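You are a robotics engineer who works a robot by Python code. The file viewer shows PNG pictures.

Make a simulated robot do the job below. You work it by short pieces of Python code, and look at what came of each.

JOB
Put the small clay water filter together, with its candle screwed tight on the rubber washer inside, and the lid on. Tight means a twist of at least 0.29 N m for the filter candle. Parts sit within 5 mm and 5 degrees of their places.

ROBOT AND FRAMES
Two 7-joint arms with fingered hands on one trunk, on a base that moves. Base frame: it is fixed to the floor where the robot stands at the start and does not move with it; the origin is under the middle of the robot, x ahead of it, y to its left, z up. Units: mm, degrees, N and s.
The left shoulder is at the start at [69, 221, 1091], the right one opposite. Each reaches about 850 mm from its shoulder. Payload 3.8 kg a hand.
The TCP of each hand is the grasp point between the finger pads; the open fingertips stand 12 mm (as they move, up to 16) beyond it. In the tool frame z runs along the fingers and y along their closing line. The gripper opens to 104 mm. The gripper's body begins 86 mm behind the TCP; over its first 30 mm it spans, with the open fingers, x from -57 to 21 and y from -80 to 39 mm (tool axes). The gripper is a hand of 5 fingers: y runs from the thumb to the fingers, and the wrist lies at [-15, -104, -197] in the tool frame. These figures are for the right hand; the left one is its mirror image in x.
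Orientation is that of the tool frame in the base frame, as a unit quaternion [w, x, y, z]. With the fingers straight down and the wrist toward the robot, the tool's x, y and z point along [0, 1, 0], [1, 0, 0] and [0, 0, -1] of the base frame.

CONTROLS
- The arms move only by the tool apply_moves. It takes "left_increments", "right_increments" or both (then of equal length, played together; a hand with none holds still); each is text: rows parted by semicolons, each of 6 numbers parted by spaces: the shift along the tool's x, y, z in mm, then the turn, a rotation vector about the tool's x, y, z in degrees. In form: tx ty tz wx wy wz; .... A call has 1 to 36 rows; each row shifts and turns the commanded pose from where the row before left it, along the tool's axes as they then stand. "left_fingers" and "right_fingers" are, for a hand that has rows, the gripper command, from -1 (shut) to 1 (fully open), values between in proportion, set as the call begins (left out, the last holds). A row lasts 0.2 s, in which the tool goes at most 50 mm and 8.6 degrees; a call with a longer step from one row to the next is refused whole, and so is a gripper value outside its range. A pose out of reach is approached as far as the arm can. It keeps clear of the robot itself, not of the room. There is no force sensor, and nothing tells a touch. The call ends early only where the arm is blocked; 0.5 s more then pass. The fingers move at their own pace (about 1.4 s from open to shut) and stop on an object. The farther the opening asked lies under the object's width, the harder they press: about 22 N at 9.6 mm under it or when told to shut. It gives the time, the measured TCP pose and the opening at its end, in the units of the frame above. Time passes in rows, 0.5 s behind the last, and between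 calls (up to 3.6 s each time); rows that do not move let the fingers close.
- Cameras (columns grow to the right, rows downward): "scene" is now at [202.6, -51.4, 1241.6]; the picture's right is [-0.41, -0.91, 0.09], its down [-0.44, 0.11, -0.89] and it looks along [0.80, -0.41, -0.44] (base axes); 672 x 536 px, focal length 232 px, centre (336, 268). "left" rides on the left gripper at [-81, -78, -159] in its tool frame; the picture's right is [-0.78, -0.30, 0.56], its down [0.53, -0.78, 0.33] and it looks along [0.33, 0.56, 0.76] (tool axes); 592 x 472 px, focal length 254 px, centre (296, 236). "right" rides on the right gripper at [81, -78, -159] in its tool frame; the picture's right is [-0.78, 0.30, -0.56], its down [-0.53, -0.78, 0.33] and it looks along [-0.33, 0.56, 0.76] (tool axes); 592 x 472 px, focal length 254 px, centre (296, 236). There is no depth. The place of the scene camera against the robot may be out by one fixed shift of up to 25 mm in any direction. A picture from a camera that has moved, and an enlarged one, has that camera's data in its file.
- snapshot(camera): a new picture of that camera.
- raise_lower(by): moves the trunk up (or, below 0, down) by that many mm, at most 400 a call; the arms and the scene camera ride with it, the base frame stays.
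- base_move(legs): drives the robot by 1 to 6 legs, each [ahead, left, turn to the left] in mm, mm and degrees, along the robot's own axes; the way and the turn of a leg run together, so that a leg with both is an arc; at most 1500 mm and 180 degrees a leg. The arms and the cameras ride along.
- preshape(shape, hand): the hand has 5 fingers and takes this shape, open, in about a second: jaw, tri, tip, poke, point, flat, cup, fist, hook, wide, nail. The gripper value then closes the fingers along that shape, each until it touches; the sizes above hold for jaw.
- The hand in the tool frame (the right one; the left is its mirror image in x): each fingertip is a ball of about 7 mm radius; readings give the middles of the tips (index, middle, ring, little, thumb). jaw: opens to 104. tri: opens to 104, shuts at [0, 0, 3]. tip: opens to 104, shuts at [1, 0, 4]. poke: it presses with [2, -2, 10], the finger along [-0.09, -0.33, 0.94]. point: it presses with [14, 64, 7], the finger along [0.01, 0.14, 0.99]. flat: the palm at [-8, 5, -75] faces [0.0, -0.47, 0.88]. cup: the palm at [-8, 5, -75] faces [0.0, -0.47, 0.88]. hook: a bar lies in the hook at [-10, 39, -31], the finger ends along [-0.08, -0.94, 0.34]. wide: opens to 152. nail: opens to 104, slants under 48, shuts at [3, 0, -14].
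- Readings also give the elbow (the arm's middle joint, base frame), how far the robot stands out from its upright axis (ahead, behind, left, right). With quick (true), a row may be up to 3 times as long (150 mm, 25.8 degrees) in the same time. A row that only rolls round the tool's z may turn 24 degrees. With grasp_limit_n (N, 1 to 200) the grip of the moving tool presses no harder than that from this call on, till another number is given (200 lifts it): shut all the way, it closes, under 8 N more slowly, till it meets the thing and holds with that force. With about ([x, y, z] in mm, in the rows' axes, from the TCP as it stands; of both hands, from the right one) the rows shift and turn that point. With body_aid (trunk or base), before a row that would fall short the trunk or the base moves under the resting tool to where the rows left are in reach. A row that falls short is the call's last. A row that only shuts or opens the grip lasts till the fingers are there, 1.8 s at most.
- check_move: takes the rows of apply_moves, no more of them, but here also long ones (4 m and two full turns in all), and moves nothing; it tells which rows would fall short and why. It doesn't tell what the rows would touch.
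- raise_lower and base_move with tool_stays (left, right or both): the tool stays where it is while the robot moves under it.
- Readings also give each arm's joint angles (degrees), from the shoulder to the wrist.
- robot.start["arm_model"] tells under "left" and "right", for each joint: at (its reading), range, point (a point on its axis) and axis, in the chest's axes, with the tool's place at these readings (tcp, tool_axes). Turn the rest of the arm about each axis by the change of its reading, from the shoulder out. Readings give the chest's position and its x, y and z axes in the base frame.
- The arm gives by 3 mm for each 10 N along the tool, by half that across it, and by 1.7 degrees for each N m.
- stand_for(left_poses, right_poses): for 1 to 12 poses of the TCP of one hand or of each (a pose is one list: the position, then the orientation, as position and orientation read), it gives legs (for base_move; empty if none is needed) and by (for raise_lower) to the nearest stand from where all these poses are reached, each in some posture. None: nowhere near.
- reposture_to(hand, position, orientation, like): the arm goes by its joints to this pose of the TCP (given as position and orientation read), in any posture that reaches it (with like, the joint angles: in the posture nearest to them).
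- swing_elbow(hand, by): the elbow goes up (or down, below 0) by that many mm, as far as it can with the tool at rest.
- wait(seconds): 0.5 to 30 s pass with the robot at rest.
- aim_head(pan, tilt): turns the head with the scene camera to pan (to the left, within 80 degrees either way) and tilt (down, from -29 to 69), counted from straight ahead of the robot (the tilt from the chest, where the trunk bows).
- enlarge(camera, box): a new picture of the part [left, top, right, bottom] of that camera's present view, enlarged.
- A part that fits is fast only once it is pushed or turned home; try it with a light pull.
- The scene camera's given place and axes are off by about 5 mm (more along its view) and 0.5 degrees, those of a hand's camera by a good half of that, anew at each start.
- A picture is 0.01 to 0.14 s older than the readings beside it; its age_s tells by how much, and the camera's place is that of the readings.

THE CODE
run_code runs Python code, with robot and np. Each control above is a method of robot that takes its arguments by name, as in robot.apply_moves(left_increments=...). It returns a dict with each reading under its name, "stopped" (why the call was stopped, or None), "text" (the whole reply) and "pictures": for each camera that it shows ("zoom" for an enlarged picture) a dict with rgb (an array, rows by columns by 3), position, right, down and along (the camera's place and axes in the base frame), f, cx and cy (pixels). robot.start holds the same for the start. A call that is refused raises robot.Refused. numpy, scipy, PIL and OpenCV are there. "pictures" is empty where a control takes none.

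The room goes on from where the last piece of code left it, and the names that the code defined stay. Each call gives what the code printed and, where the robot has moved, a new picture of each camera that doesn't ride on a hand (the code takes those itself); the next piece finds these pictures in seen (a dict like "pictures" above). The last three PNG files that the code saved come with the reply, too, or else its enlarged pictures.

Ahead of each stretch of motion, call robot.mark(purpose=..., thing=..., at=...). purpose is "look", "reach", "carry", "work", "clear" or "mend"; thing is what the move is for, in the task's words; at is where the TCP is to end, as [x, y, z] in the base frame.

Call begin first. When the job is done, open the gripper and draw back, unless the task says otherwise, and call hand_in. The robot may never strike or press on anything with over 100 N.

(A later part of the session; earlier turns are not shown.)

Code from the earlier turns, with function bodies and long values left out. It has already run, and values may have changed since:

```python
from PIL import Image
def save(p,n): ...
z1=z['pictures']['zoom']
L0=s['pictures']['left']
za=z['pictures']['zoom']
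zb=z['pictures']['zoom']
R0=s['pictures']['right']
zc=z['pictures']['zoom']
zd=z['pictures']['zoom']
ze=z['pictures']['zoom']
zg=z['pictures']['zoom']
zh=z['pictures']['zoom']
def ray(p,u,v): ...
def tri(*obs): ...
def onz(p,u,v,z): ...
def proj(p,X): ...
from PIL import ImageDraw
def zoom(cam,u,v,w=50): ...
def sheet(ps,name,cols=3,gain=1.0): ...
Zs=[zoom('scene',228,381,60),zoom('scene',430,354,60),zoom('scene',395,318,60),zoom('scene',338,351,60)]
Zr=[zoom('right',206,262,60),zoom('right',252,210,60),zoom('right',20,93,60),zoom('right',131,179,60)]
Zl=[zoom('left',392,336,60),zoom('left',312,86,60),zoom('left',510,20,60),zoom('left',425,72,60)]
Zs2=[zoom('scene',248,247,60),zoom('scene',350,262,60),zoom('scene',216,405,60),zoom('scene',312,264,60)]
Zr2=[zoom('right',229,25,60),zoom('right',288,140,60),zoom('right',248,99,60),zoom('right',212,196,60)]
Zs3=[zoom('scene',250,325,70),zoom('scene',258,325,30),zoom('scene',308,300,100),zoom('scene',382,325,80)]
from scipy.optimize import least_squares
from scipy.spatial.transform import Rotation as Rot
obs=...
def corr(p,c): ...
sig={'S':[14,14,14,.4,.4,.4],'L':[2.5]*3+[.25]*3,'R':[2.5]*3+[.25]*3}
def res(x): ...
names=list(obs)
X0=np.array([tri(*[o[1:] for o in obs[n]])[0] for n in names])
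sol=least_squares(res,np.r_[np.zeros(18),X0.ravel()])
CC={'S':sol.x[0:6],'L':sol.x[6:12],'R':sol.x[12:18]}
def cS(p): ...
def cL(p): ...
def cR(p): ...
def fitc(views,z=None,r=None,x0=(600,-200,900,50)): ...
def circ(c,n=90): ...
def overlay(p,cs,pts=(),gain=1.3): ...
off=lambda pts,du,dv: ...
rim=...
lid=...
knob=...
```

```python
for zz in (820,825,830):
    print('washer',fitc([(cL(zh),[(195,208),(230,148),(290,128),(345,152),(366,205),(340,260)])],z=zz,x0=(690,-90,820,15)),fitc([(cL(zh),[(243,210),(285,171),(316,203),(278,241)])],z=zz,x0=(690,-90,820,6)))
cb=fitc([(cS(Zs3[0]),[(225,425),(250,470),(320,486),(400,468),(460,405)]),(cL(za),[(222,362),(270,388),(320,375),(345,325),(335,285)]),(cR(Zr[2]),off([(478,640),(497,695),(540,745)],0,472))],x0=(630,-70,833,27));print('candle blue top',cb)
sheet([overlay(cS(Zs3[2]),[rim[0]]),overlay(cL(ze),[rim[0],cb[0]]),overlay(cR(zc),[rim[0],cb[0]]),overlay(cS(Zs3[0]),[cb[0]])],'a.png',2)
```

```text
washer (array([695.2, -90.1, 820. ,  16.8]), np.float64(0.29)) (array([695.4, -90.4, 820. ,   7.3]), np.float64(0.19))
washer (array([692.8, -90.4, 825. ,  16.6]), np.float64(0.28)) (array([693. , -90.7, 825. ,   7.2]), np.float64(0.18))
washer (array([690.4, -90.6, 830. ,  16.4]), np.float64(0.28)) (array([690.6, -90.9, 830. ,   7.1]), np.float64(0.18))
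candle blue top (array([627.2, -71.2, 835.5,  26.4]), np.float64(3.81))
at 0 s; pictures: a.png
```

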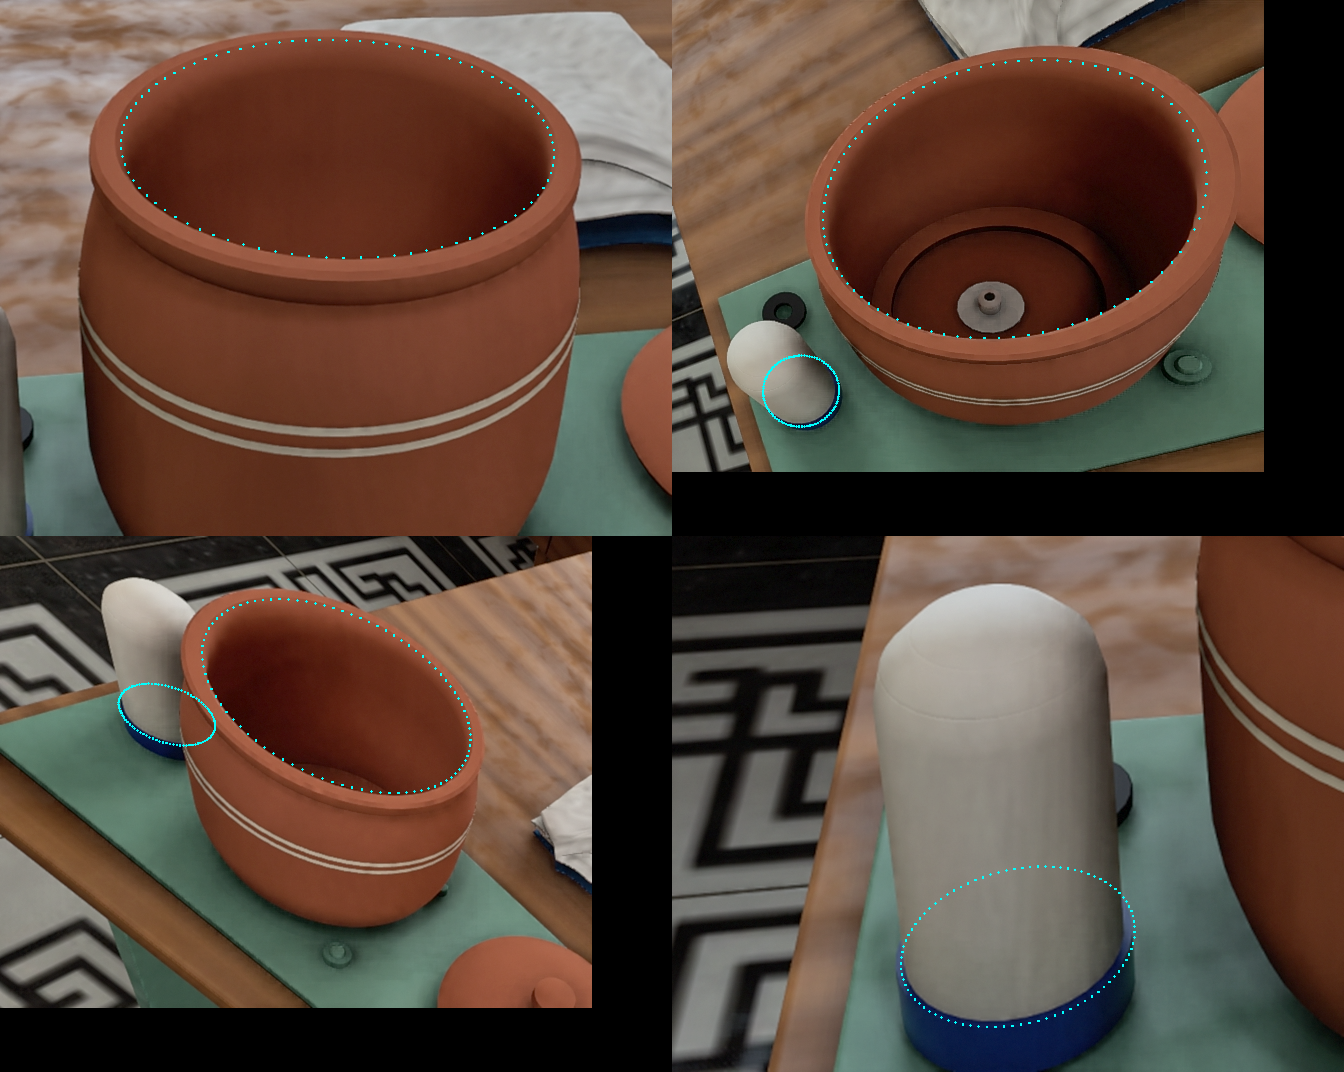

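```python
w=fitc([(cL(zh),[(195,208),(230,148),(290,128),(345,152),(366,205),(340,260)]),(cS(Zs3[1]),off([(1058,198),(1078,212),(1086,238),(1080,262),(1063,282)],672,0))],x0=(690,-90,820,15));print(w)
zs=zoom('left',476,229,26); zw=zoom('left',389,231,26)
sheet([zs,zw,zoom('scene',262,333,20),zoom('scene',462,270,84)],'a.png',2,gain=1.8)
ZL=zoom('scene',462,270,84)
h1=robot.enlarge(camera='scene',box=[70,0,330,265])['pictures']['zoom']
h2=robot.enlarge(camera='scene',box=[510,80,672,240])['pictures']['zoom']
sheet([h1,h2],'b.png',2,gain=1.8)
```

```text
(array([694.2, -90.3, 822.1,  16.7]), np.float64(0.3))
at 0 s; pictures: a.png, b.png
```

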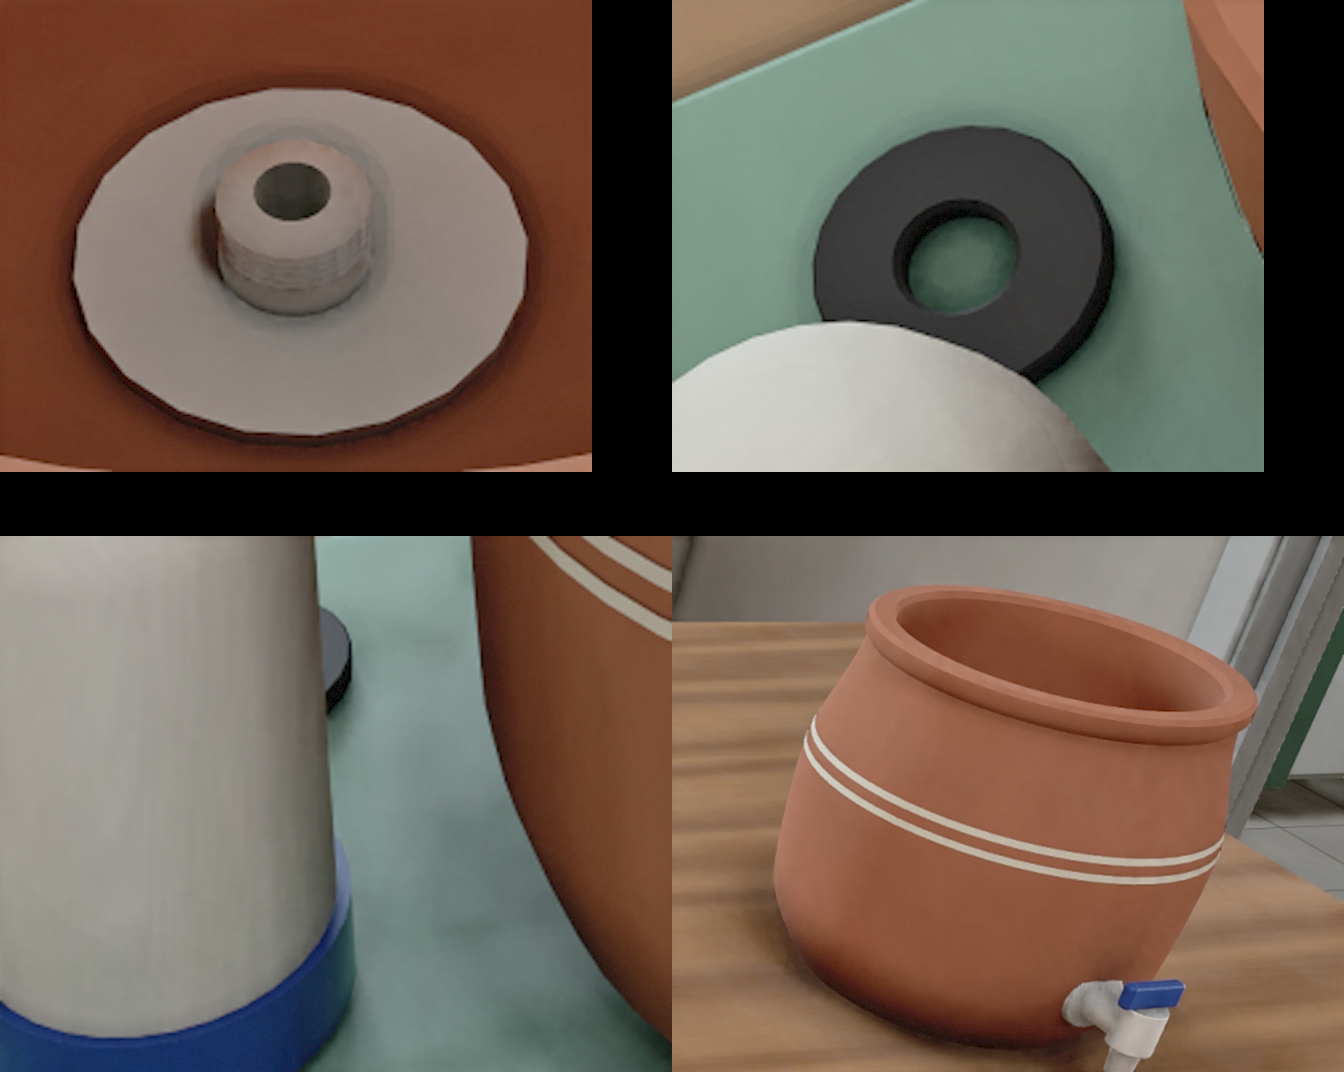

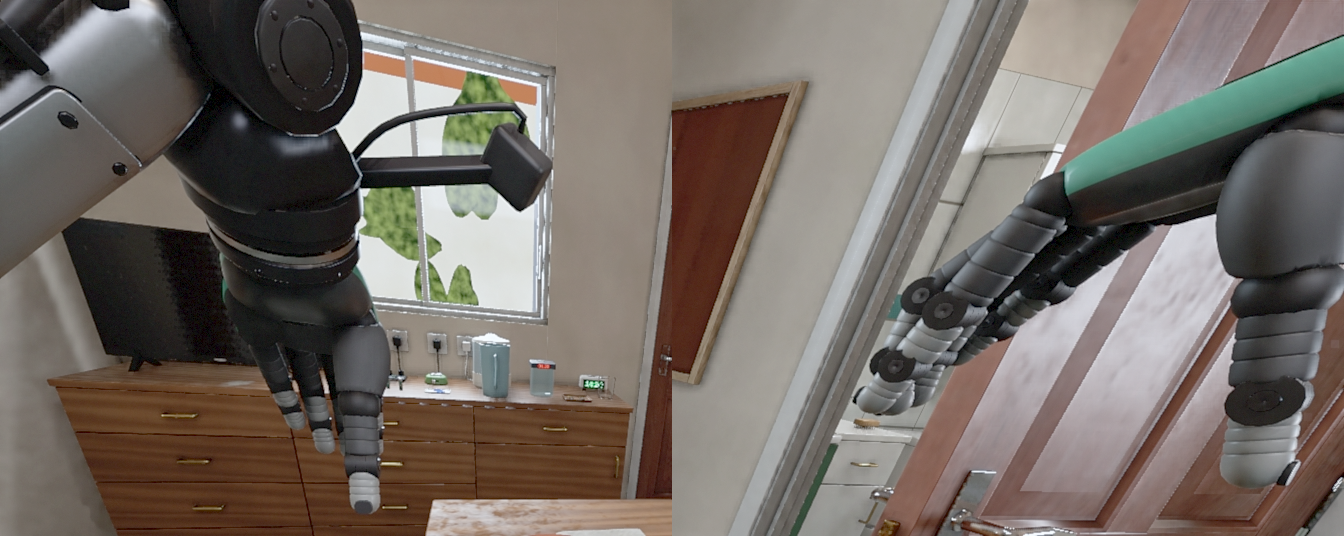

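```python
robot.mark(purpose='look',thing='lower pot of the water filter',at=[343.5,-488.4,1199.9])
r=robot.aim_head(pan=-55,tilt=3)
print(r['text'])
S1=robot.snapshot(camera='scene')['pictures']['scene']
print({k:v for k,v in S1.items() if k!='rgb'})
```

```text
clock: 1.4
left_position: [550.2, -30.7, 1117.2]
left_orientation: [0.0, 0.707, 0.707, 0.0]
left_finger_gap: 103.5
left_shape: jaw
left_fingertips: [[-6.0, 57.8, 2.9], [11.7, 59.3, 3.8], [28.4, 60.1, 0.7], [43.4, 56.9, -18.4], [-0.3, -59.4, 1.9]]
left_joint angles: [99.8, 4.1, -48.0, 84.6, 42.1, -115.2, 53.8]
left_elbow: [362.5, 219.0, 1101.4]
right_position: [343.4, -488.4, 1199.9]
right_orientation: [0.0, 0.707, 0.707, -0.001]
right_finger_gap: 103.7
right_shape: jaw
right_fingertips: [[6.2, 57.7, 2.9], [-10.9, 58.7, 4.4], [-27.9, 58.9, -0.5], [-43.3, 56.7, -19.4], [-0.1, -59.8, 2.3]]
right_joint angles: [24.1, 87.9, 50.0, 98.7, 92.0, -115.2, 7.8]
right_elbow: [86.4, -513.7, 1104.7]
trunk travel left (down, up): [-175.0, 281.0]
robot x, y, heading: [3.3, 0.1, -0.1]
stands out: [628.0, 316.0, 291.0, 568.0]
chest position: [29.5, -0.1, 1099.2]
chest axes: [[0.9785, 0.0, -0.2061], [0.0, 1.0, 0.0001], [0.2061, -0.0001, 0.9785]]
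head pan, tilt: [-55.1, 3.1]
{'position': array([ 167.9,  -98.3, 1276. ]), 'right': array([-0.8022, -0.5727,  0.1689]), 'down': array([-0.2361,  0.0444, -0.9707]), 'along': array([ 0.5484, -0.8186, -0.1708]), 'f': 231.6, 'cx': 336.0, 'cy': 268.0, 'age_s': 0.021}
at 1 s; pictures: scene
```

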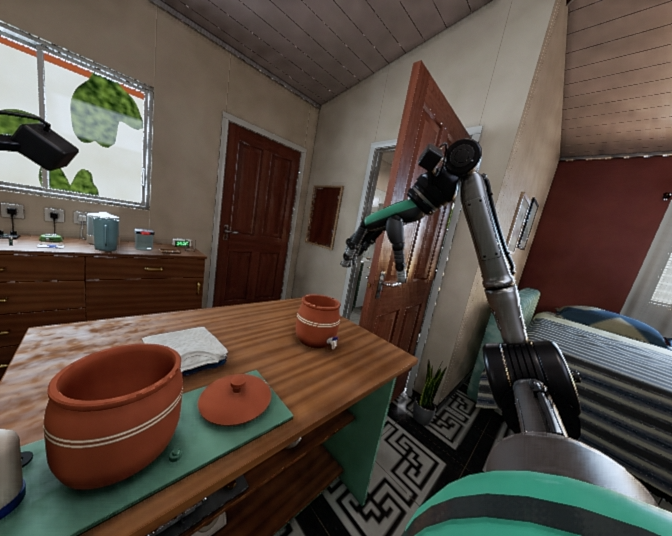

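```python
def quat2R(q): return Rot.from_quat([q[1],q[2],q[3],q[0]]).as_matrix()
def R2quat(R):
    q=Rot.from_matrix(R).as_quat();return [q[3],q[0],q[1],q[2]]
st=r
def pose(h,s=None):
    s=s or st
    return np.array(s[h+'_position'],float),quat2R(s[h+'_orientation'])
HP=robot.enlarge(camera='scene',box=[320,125,510,295])['pictures']['zoom']
LP=zoom('scene',319,321,76)
Zt=[zoom('scene',175,455,40),zoom('scene',290,416,40),zoom('scene',238,385,40),zoom('scene',258,372,40)]
def grid(p,h,x0,ys,zs,gain=1.8,s=None,k=2):
    P,R=pose(h,s)
    a=np.clip(255*(p['rgb']/255.)**(1/gain),0,255).astype(np.uint8)
    im=Image.fromarray(a);im=im.resize((im.size[0]*k,im.size[1]*k),Image.LANCZOS);d=ImageDraw.Draw(im)
    for y in ys:
        uv=proj(p,[P+R@[x0,y,zs[0]],P+R@[x0,y,zs[-1]]])*k;d.line(list(uv.ravel()),fill=(255,255,0) if y==0 else (0,255,255));d.text(tuple(uv[1]),str(y),fill=(255,255,0))
    for z in zs:
        uv=proj(p,[P+R@[x0,ys[0],z],P+R@[x0,ys[-1],z]])*k;d.line(list(uv.ravel()),fill=(255,255,0) if z==0 else (0,255,255));d.text(tuple(uv[1]),str(z),fill=(255,255,0))
    for t in (s or st)[h+'_fingertips']:
        u,v=proj(p,P+R@t)[0]*k;d.ellipse([u-3,v-3,u+3,v+3],fill=(255,0,0))
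    return im
grid(cS(HP),'right',-8,range(-160,81,20),range(-240,21,20)).save('a.png')
sheet([LP],'b.png',1,1.4);sheet(Zt,'c.png',2,1.3)
```

```text
at 1 s; pictures: a.png, b.png, c.png
```

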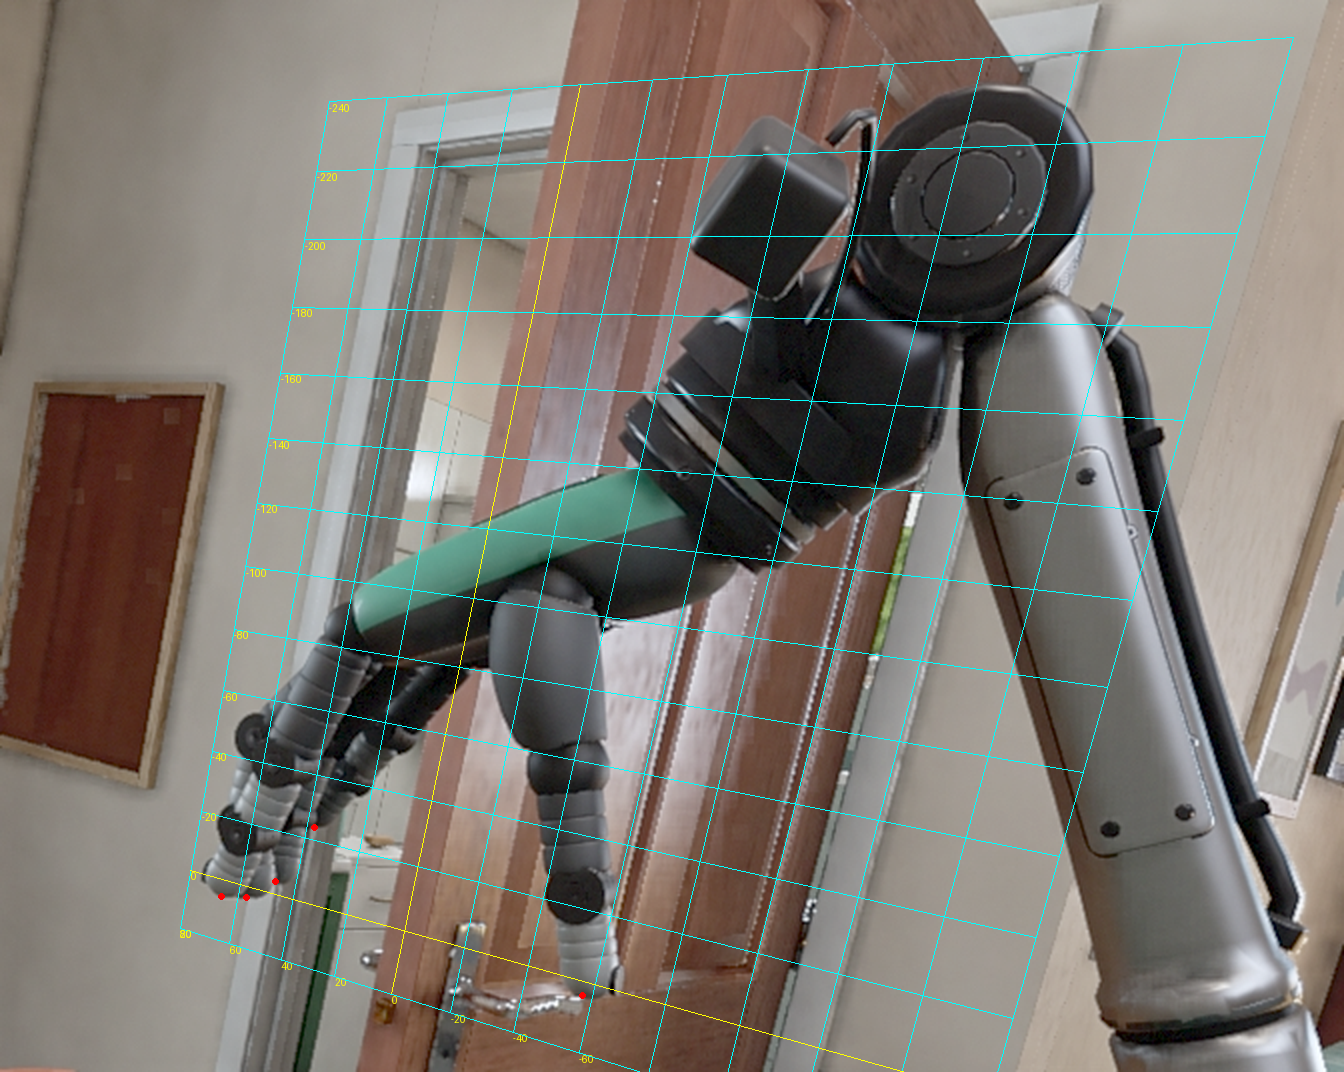

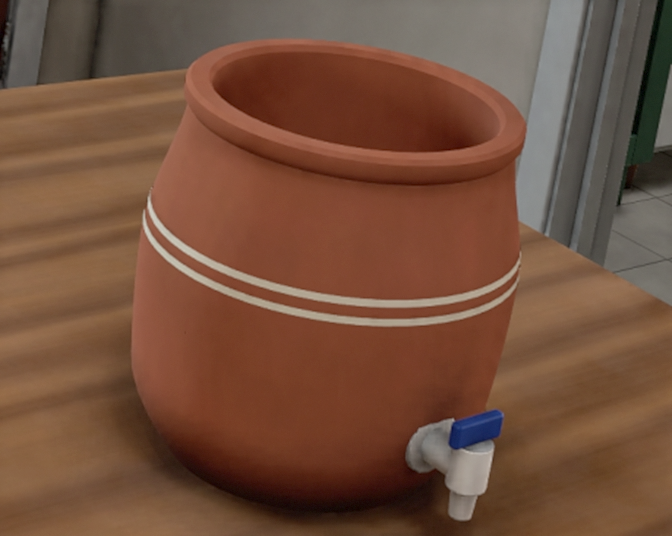

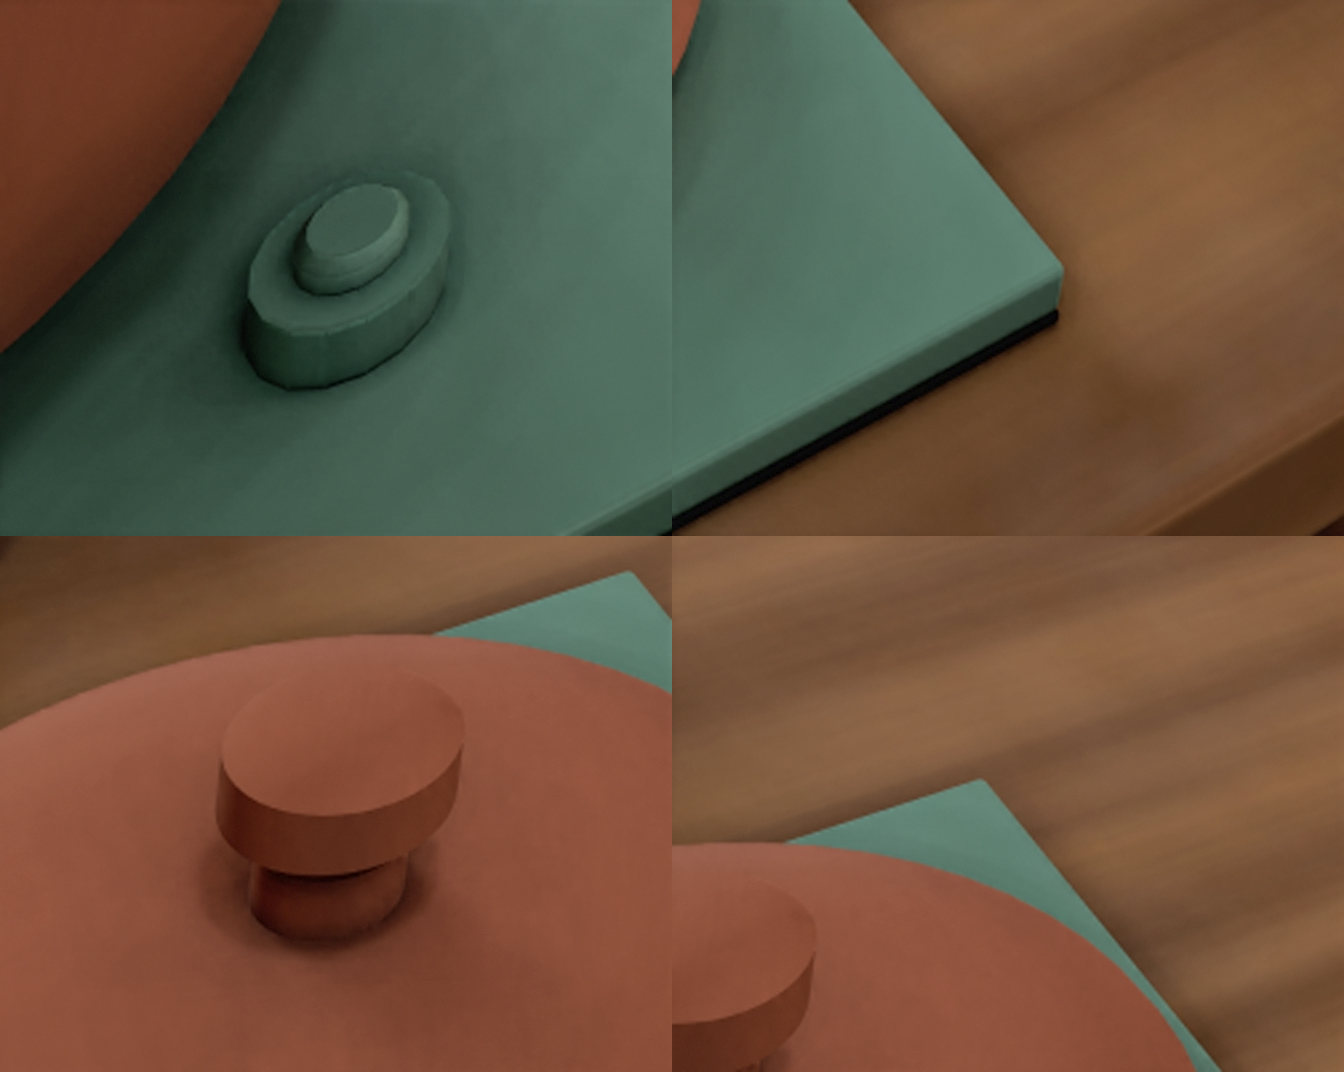

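```python
# refit the scene camera's offset for this head pose from table points and the right fingertips
Xp=dict(zip(names,sol.x[18:].reshape(-1,3)))
P,R=pose('right');tips=np.array(st['right_fingertips'])
o2=[(Zt[0],353,219,Xp['peg']),(Zt[1],1061-672,268,Xp['mNR']),(Zt[2],343,742-536,Xp['knob']),(Zt[3],982-672,779-536,Xp['mFR']),
    (HP,585/2,975/2,P+R@tips[4]),(HP,225/2,876/2,P+R@tips[0])]
def f(c): return np.r_[np.concatenate([(proj(corr(p,c),X)[0]-[u,v])/p['f']/(0.002 if p is not HP else 0.004) for p,u,v,X in o2]),(c-CC['S'])/[6,6,6,.4,.4,.4]]
s=least_squares(f,CC['S']);CS1=s.x;print(CS1.round(2),s.fun.round(1))
HPc=corr(HP,CS1)
W=P+R@[-15,-104.5,-197.3];ax=R@[0,.602,.799]
def sr(u,v):
    o,d=ray(HPc,u/2,v/2);n=np.cross(d,ax);n/=np.linalg.norm(n);rad=(o-W)@n
    t=np.linalg.lstsq(np.c_[ax,-d,n],o-W,rcond=None)[0];return round(t[0],1),round(rad,1)
for uv in [(735,572),(760,572),(785,566),(800,548),(812,533),(832,525),(850,515),(880,497),(915,480),(940,440),(948,380),(620,437),(628,410),(668,378),(682,340),(720,312),(1090,190),(990,86),(968,193)]:print(uv,sr(*uv))
lp=fitc([(corr(LP,CS1),[(213,80),(250,118),(330,143),(420,149),(480,141),(499,120),(400,65),(290,51)])],r=rim[0][3],x0=(700,-800,980,71));print(lp)
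for zz in(807,):print(onz(corr(LP,CS1),330,512,zz))
grid(HPc,'right',-15,range(-160,81,20),range(-240,21,20)).save('a.png')
```

```text
[-7.41  4.52 -7.55  0.14  0.17 -0.22] [-0.3 -0.   0.2 -0.2 -0.  -0.3  0.1  0.2  0.3  0.1 -0.2  0.8  0.   0.1
 -0.7  0.6 -0.6 -0.2]
(735, 572) (np.float64(89.9), np.float64(-23.4))
(760, 572) (np.float64(85.5), np.float64(-27.9))
(785, 566) (np.float64(80.2), np.float64(-31.2))
(800, 548) (np.float64(74.5), np.float64(-30.4))
(812, 533) (np.float64(70.0), np.float64(-29.6))
(832, 525) (np.float64(65.3), np.float64(-31.6))
(850, 515) (np.float64(60.7), np.float64(-32.8))
(880, 497) (np.float64(52.9), np.float64(-34.5))
(915, 480) (np.float64(44.7), np.float64(-37.3))
(940, 440) (np.float64(34.5), np.float64(-34.0))
(948, 380) (np.float64(24.0), np.float64(-24.3))
(620, 437) (np.float64(86.1), np.float64(24.7))
(628, 410) (np.float64(79.9), np.float64(28.2))
(668, 378) (np.float64(67.7), np.float64(26.5))
(682, 340) (np.float64(58.9), np.float64(30.8))
(720, 312) (np.float64(48.2), np.float64(28.7))
(1090, 190) (np.float64(-23.2), np.float64(-14.1))
(990, 86) (np.float64(-24.2), np.float64(19.9))
(968, 193) (np.float64(-6.5), np.float64(5.6))
(array([ 735.3, -888.5,  936.7,   70.8]), np.float64(3.09))
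[ 621.71945599 -763.62296082  807.        ]
at 1 s; pictures: a.png
```

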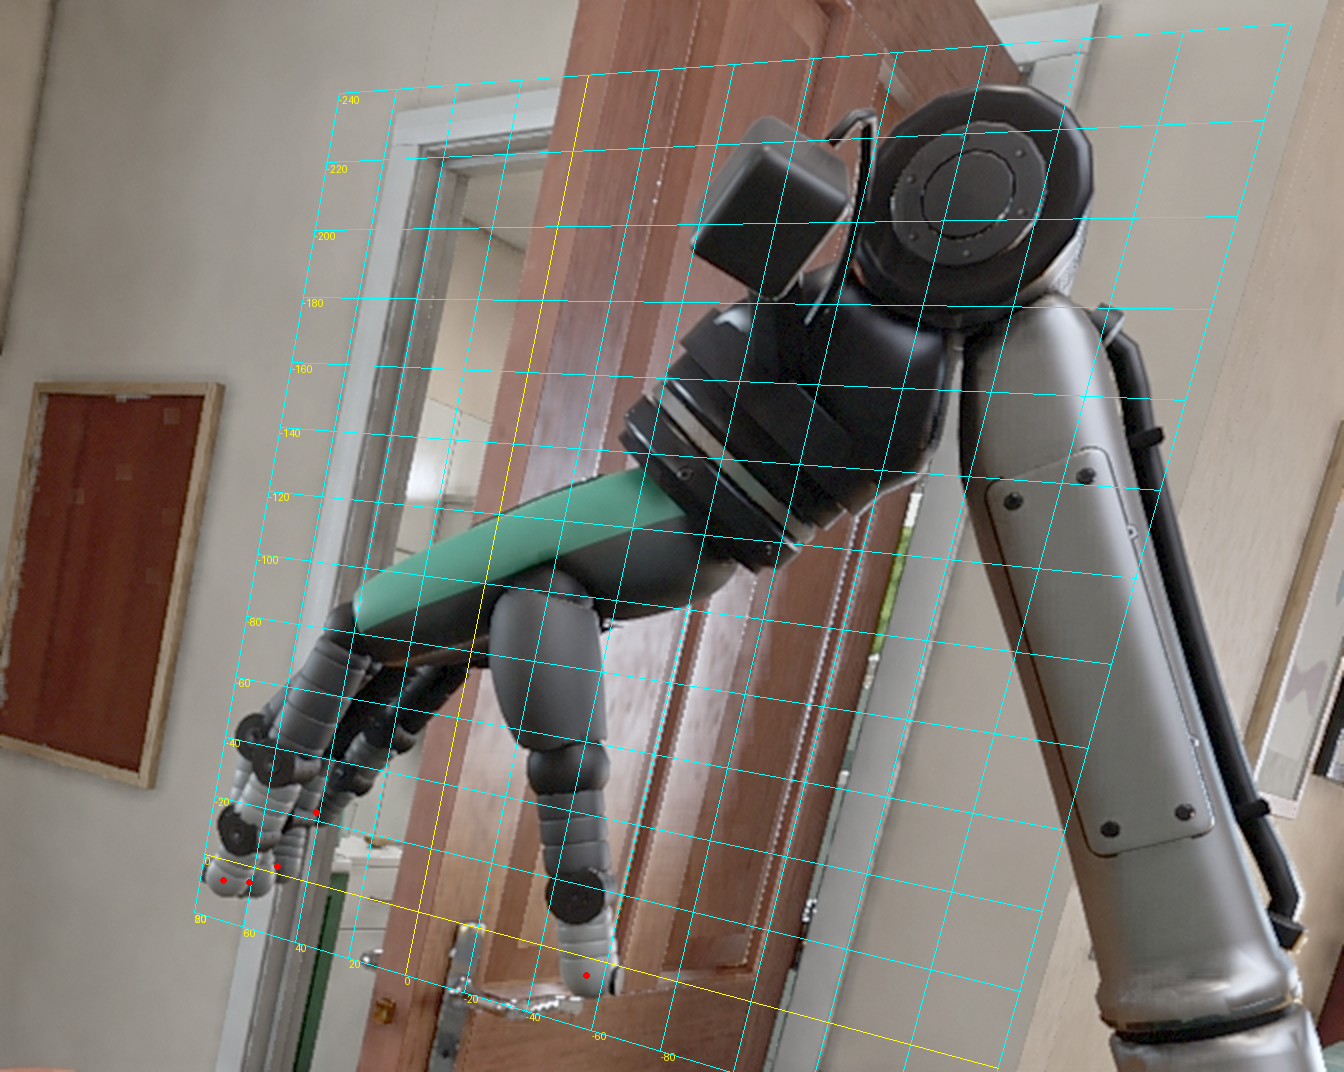

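```python
AM=robot.start['arm_model']
def fk_chest(h,q,full=False):
    m=AM[h];Rm=np.eye(3);t=np.zeros(3);pts=[];axs=[]
    for i in range(7):
        a=np.array(m['axis'][i]);a=a/np.linalg.norm(a);p=np.array(m['point'][i])
        pts.append(Rm@p+t);axs.append(Rm@a)
        Ri=Rot.from_rotvec(a*np.radians(q[i]-m['at'][i])).as_matrix()
        t=t+Rm@(p-Ri@p);Rm=Rm@Ri
    P=Rm@np.array(m['tcp'])+t;R=Rm@np.array(m['tool_axes']).T
    return (P,R,np.array(pts),np.array(axs)) if full else (P,R)
def chest(s=None):
    s=s or st;return np.array(s['chest position']),np.array(s['chest axes']).T
def ik(h,P,R,ch,q0,it=60,margin=2):
    cp,cR_=ch;Pt=cR_.T@(P-cp);Rt=cR_.T@R;q=np.array(q0,float);rg=np.array(AM[h]['range'])
    for _ in range(it):
        p,r_,pts,axs=fk_chest(h,q,True)
        e=np.r_[(Pt-p)/300,Rot.from_matrix(Rt@r_.T).as_rotvec()]
        if np.linalg.norm(e)<2e-3:return q,True
        J=np.r_[np.cross(axs,p-pts).T/300,axs.T]
        w=np.ones(7)
        for k in range(2):
            Jw=J*w;dq=w*(Jw.T@np.linalg.solve(Jw@Jw.T+1e-3*np.eye(6),e));dq=np.degrees(dq)
            dq*=min(1,15/max(1e-9,np.abs(dq).max()))
            bad=((q+dq<rg[:,0]+margin)&(dq<0))|((q+dq>rg[:,1]-margin)&(dq>0))
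            if not bad.any():break
            w[bad]=0.02
        q=np.clip(q+dq,rg[:,0]+margin,rg[:,1]-margin)
    return q,False
def Rz(a):return Rot.from_euler('z',a,degrees=True).as_matrix()
RD=np.array([[0,1,0],[1,0,0],[0,0,-1.]]).T
def Rdown(psi,tx=0,ty=0):
    return Rz(psi)@RD@Rot.from_euler('x',tx,degrees=True).as_matrix()@Rot.from_euler('y',ty,degrees=True).as_matrix()
print('wrist with tx=+13',Rdown(0,13)@[15,-104,-197],'ty=+5',Rdown(0,0,5)@[15,-104,-197])
# silhouettes -> profile of a body of revolution
def profile(p,c,pts):
    out=[]
    for u,v in pts:
        o,d=ray(p,u,v);dh=d[:2]/np.linalg.norm(d[:2]);w=np.array(c[:2])-o[:2];t=w@dh
        out.append((round(o[2]+d[2]*t/np.linalg.norm(d[:2]),1),round(dh[0]*w[1]-dh[1]*w[0],1)))
    return out
print('candle L',profile(cS(Zs3[0]),(627.2,-71.2),[(203,165),(210,260),(222,380),(225,425),(230,490)]))
print('candle R',profile(cS(Zs3[0]),(627.2,-71.2),[(436,135),(442,230),(451,350),(461,400),(463,450)]))
ca=fitc([(cS(Zs3[0]),[(205,155),(240,177),(300,184),(370,172),(420,148)])],r=24.5,x0=(627,-71,900,25));print('candle shoulder',ca)
print('base front',onz(cR(R0),47,358,100),onz(cR(R0),22,345,250),onz(cL(L0),500,450,250))
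PZ=zoom('scene',112,415,190)
PC=(618,-201.5)
sheet([overlay(corr(PZ,CS1),[(*PC,978,71),(*PC,975,82),(*PC,816,55),(*PC,900,85)]),overlay(cS(z1),[(*PC,978,71),(*PC,975,82),(*PC,816,55),(*PC,900,85),(627.2,-71.2,900,24.5),(627.2,-71.2,816,27)],[(627.2,-71.2,920)])],'a.png',2)
```

```text
wrist with tx=+13 [-57.01912903  15.         215.34581241] ty=+5 [-104.           -2.22676085  197.55769167]
candle L [(np.float64(914.2), np.float64(-24.7)), (np.float64(887.9), np.float64(-25.7)), (np.float64(852.5), np.float64(-26.5)), (np.float64(838.8), np.float64(-27.1)), (np.float64(818.4), np.float64(-27.8))]
candle R [(np.float64(912.8), np.float64(24.2)), (np.float64(885.3), np.float64(24.1)), (np.float64(848.6), np.float64(24.3)), (np.float64(832.3), np.float64(25.8)), (np.float64(815.9), np.float64(25.5))]
candle shoulder (array([ 171.1,  -43.1, 1238.3,   24.5]), np.float64(0.03))
base front [ 172.82720552 -256.41680867  100.        ] [ 193.54354316 -200.81556929  250.        ] [243.25388275  -0.88316766 250.        ]
at 1 s; pictures: a.png
```

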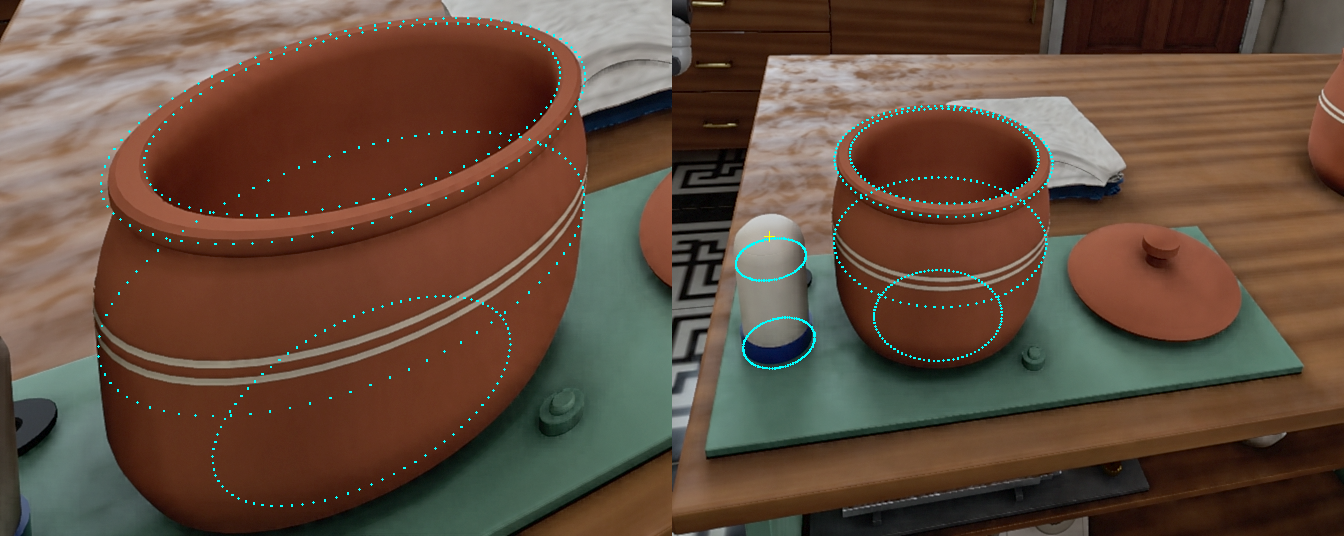

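```python
print('pot L',profile(cS(Zs3[2]),PC,off([(90,690),(93,720),(97,730),(88,765),(79,810),(79,850),(83,920),(88,980),(100,1025),(120,1065)],0,536)))
print('pot R',profile(cS(Zs3[2]),PC,off([(581,695),(578,725),(574,740),(579,790),(579,830),(572,890),(562,950),(548,1010),(525,1065)],0,536)))
# white stripes and neck, nearest points
def near_r(p,u,v,z): 
    X=onz(p,u,v,z);return round(np.hypot(X[0]-PC[0],X[1]-PC[1]),1)
nn=np.array([.982,-.187]);tt=np.array([.187,.982]);HD=-10.8
def chest_at(n,t,dz=0,hd=HD):
    cp,cR_=chest();b=np.r_[n*nn+t*tt,0]
    return b+Rz(hd)@(cp-[3.3,0,0])+[0,0,dz],Rz(hd)@cR_
rng=np.random.default_rng(0)
def feas(h,P,R,ch,seeds):
    for q0 in seeds:
        q,ok=ik(h,np.array(P,float),R,ch,q0)
        if ok and q[5]<0:return q
    return None
seedsL=[st['left_joint angles'],[40,30,-30,70,20,-60,0],[30,60,-60,80,-40,-60,-60],[50,10,-10,70,60,-70,80],[30,80,-80,70,0,-80,0]]
for n,t,dz in[(120,-100,0),(120,-100,100),(160,-150,0),(160,-150,100),(160,-150,200),(160,-220,100),(190,-150,100)]:
    ch=chest_at(n,t,dz)
    okk=[psi for psi in range(-200,121,20) if feas('left',(*PC,910),Rdown(psi),ch,seedsL) is not None]
    qw=feas('left',(694,-90,820),Rdown(-62),ch,seedsL)
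    print(n,t,dz,okk,None if qw is None else qw.round())
```

```text
pot L [(np.float64(975.8), np.float64(-80.4)), (np.float64(964.5), np.float64(-79.9)), (np.float64(960.6), np.float64(-78.8)), (np.float64(947.7), np.float64(-82.0)), (np.float64(930.8), np.float64(-85.4)), (np.float64(914.7), np.float64(-86.0)), (np.float64(885.2), np.float64(-85.7)), (np.float64(858.5), np.float64(-84.9)), (np.float64(836.7), np.float64(-81.5)), (np.float64(815.6), np.float64(-75.0))]
pot R [(np.float64(980.6), np.float64(79.6)), (np.float64(969.1), np.float64(79.9)), (np.float64(963.0), np.float64(79.2)), (np.float64(944.1), np.float64(82.9)), (np.float64(928.1), np.float64(84.7)), (np.float64(902.6), np.float64(85.0)), (np.float64(875.6), np.float64(84.2)), (np.float64(846.8), np.float64(82.0)), (np.float64(817.9), np.float64(76.1))]
120 -100 0 [-200, -180, -160, -140, -120, -100, -80, -60, -40, -20, 0, 20, 40, 60, 80, 100, 120] [ 58.  41. -43.  94.  69. -69. -16.]
120 -100 100 [-200, -180, -160, -140, -120, -100, -80, -60, -40, -20, 0, 20, 40, 60, 80, 100] [ 54.  40. -50.  87.  68. -56. -22.]
160 -150 0 [-200, -180, -160, -140, -120, -100, -80, -60, -40, -20, 0, 20, 40, 60, 80, 100] [ 50.  52. -36. 104.  74. -68. -18.]
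160 -150 100 [-200, -180, -160, -140, -120, -100, -80, -60, -40, -20, 0, 20, 40, 60, 80, 100, 120] [ 46.  51. -45.  96.  72. -55. -24.]
160 -150 200 [-200, -180, -160, -140, -120, -100, -80, -60, -40, -20, 0, 20, 40, 60, 80] [ 45.  46. -55.  83.  75. -42. -32.]
160 -220 100 [-200, -180, -160, -140, -120, -100, -80, -60, -40, -20, 0, 20, 40, 60, 80, 100] [ 42.  56. -39.  92.  81. -55. -36.]
190 -150 100 [-200, -180, -160, -140, -120, -100, -80, -60, -40, -20, 0, 20, 40, 60, 80, 100, 120] [ 41.  56. -45. 104.  71. -53. -20.]
at 1 s; pictures: none, as the robot has not moved
```

```python
from scipy.spatial.transform import Slerp
def upd(r,show=True):
    global st
    st=r
    if show:
        print('t',r['clock'],'stopped',r['stopped'],'base',r['robot x, y, heading'])
        for h in('left','right'):
            P,R=pose(h,r);print(h,P,'q',r[h+'_orientation'],'gap',r[h+'_finger_gap'],r[h+'_shape'],'J',r[h+'_joint angles'])
    return r
robot.mark(purpose='reach',thing='rubber washer',at=[694,-90,822])
upd(robot.base_move(legs=[[125.7,-123,-10.8]]))
upd(robot.aim_head(pan=3,tilt=27),False)
r=upd(robot.preshape(shape='nail',hand='left'));print(r['text'])
L1=robot.snapshot(camera='left')['pictures']['left'];save(L1,'a.png')
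```

```text
t 3.4 stopped None base [111.0, -134.2, -10.8]
left [ 649.6 -268.6 1116.1] q [-0.002, 0.771, 0.637, 0.0] gap 103.5 jaw J [99.8, 4.1, -48.0, 84.6, 42.1, -115.2, 53.8]
right [ 358.2 -678.5 1199.2] q [-0.001, 0.771, 0.637, 0.0] gap 103.8 jaw J [24.1, 88.0, 50.0, 98.6, 92.0, -115.2, 7.8]
t 6.0 stopped None base [110.8, -133.9, -10.8]
left [ 648.9 -267.1 1116.7] q [0.0, 0.771, 0.637, 0.0] gap 103.1 nail J [99.8, 4.1, -48.0, 84.6, 42.1, -115.2, 53.8]
right [ 357.9 -676.3 1200.8] q [0.0, 0.771, 0.637, 0.0] gap 103.8 jaw J [24.1, 88.0, 50.0, 98.6, 92.0, -115.2, 7.8]
clock: 6.0
left_position: [648.9, -267.1, 1116.7]
left_orientation: [0.0, 0.771, 0.637, 0.0]
left_finger_gap: 103.1
left_shape: nail
left_fingertips: [[-1.0, 58.4, 3.2], [9.1, -4.3, -44.3], [26.2, -6.6, -51.2], [37.3, -10.1, -56.6], [-0.3, -59.4, 1.9]]
left_joint angles: [99.8, 4.1, -48.0, 84.6, 42.1, -115.2, 53.8]
left_elbow: [509.4, 14.4, 1100.2]
right_position: [357.9, -676.3, 1200.8]
right_orientation: [0.0, 0.771, 0.637, 0.0]
right_finger_gap: 103.8
right_shape: jaw
right_fingertips: [[6.2, 57.7, 2.9], [-10.9, 58.7, 4.4], [-27.9, 58.9, -0.5], [-43.3, 56.7, -19.4], [-0.1, -59.8, 2.3]]
right_joint angles: [24.1, 88.0, 50.0, 98.6, 92.0, -115.2, 7.8]
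right_elbow: [98.5, -655.2, 1105.8]
trunk travel left (down, up): [-175.0, 281.0]
robot x, y, heading: [110.8, -133.9, -10.8]
stands out: [619.0, 371.0, 355.0, 568.0]
chest position: [142.9, -137.8, 1098.3]
chest axes: [[0.9609, -0.1848, -0.2061], [0.1889, 0.982, 0.0001], [0.2024, -0.0391, 0.9785]]
head pan, tilt: [3.0, 27.0]
at 6 s; pictures: scene, a.png
```

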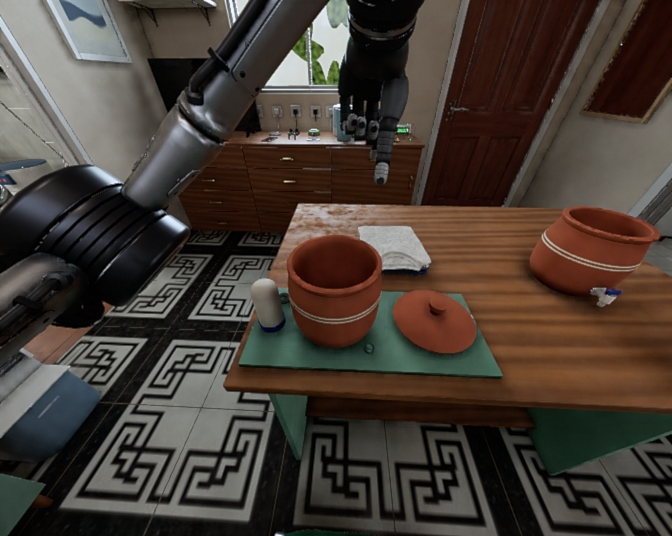

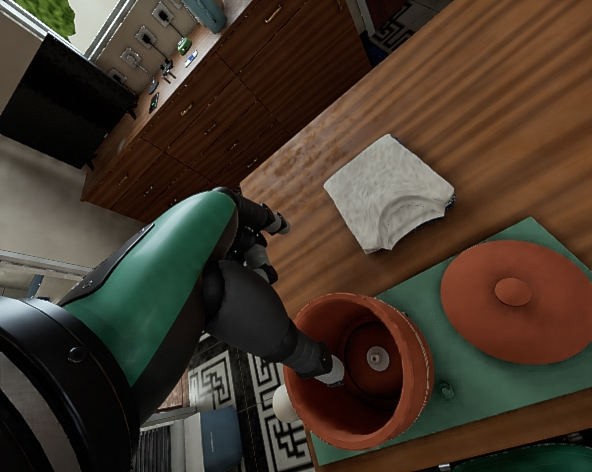

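```python
stL1=st
A=[zoom('left',378,358,36),zoom('left',447,389,36),zoom('left',513,291,50),zoom('left',533,218,40),zoom('left',321,464,40),zoom('left',390,136,40)]
sheet(A,'a.png',3,1.5)
B=[zoom('scene',337,290,130),zoom('scene',595,255,150),zoom('scene',272,305,70),zoom('scene',436,320,100)]
sheet(B,'b.png',2,1.3)
```

```text
at 6 s; pictures: a.png, b.png
```

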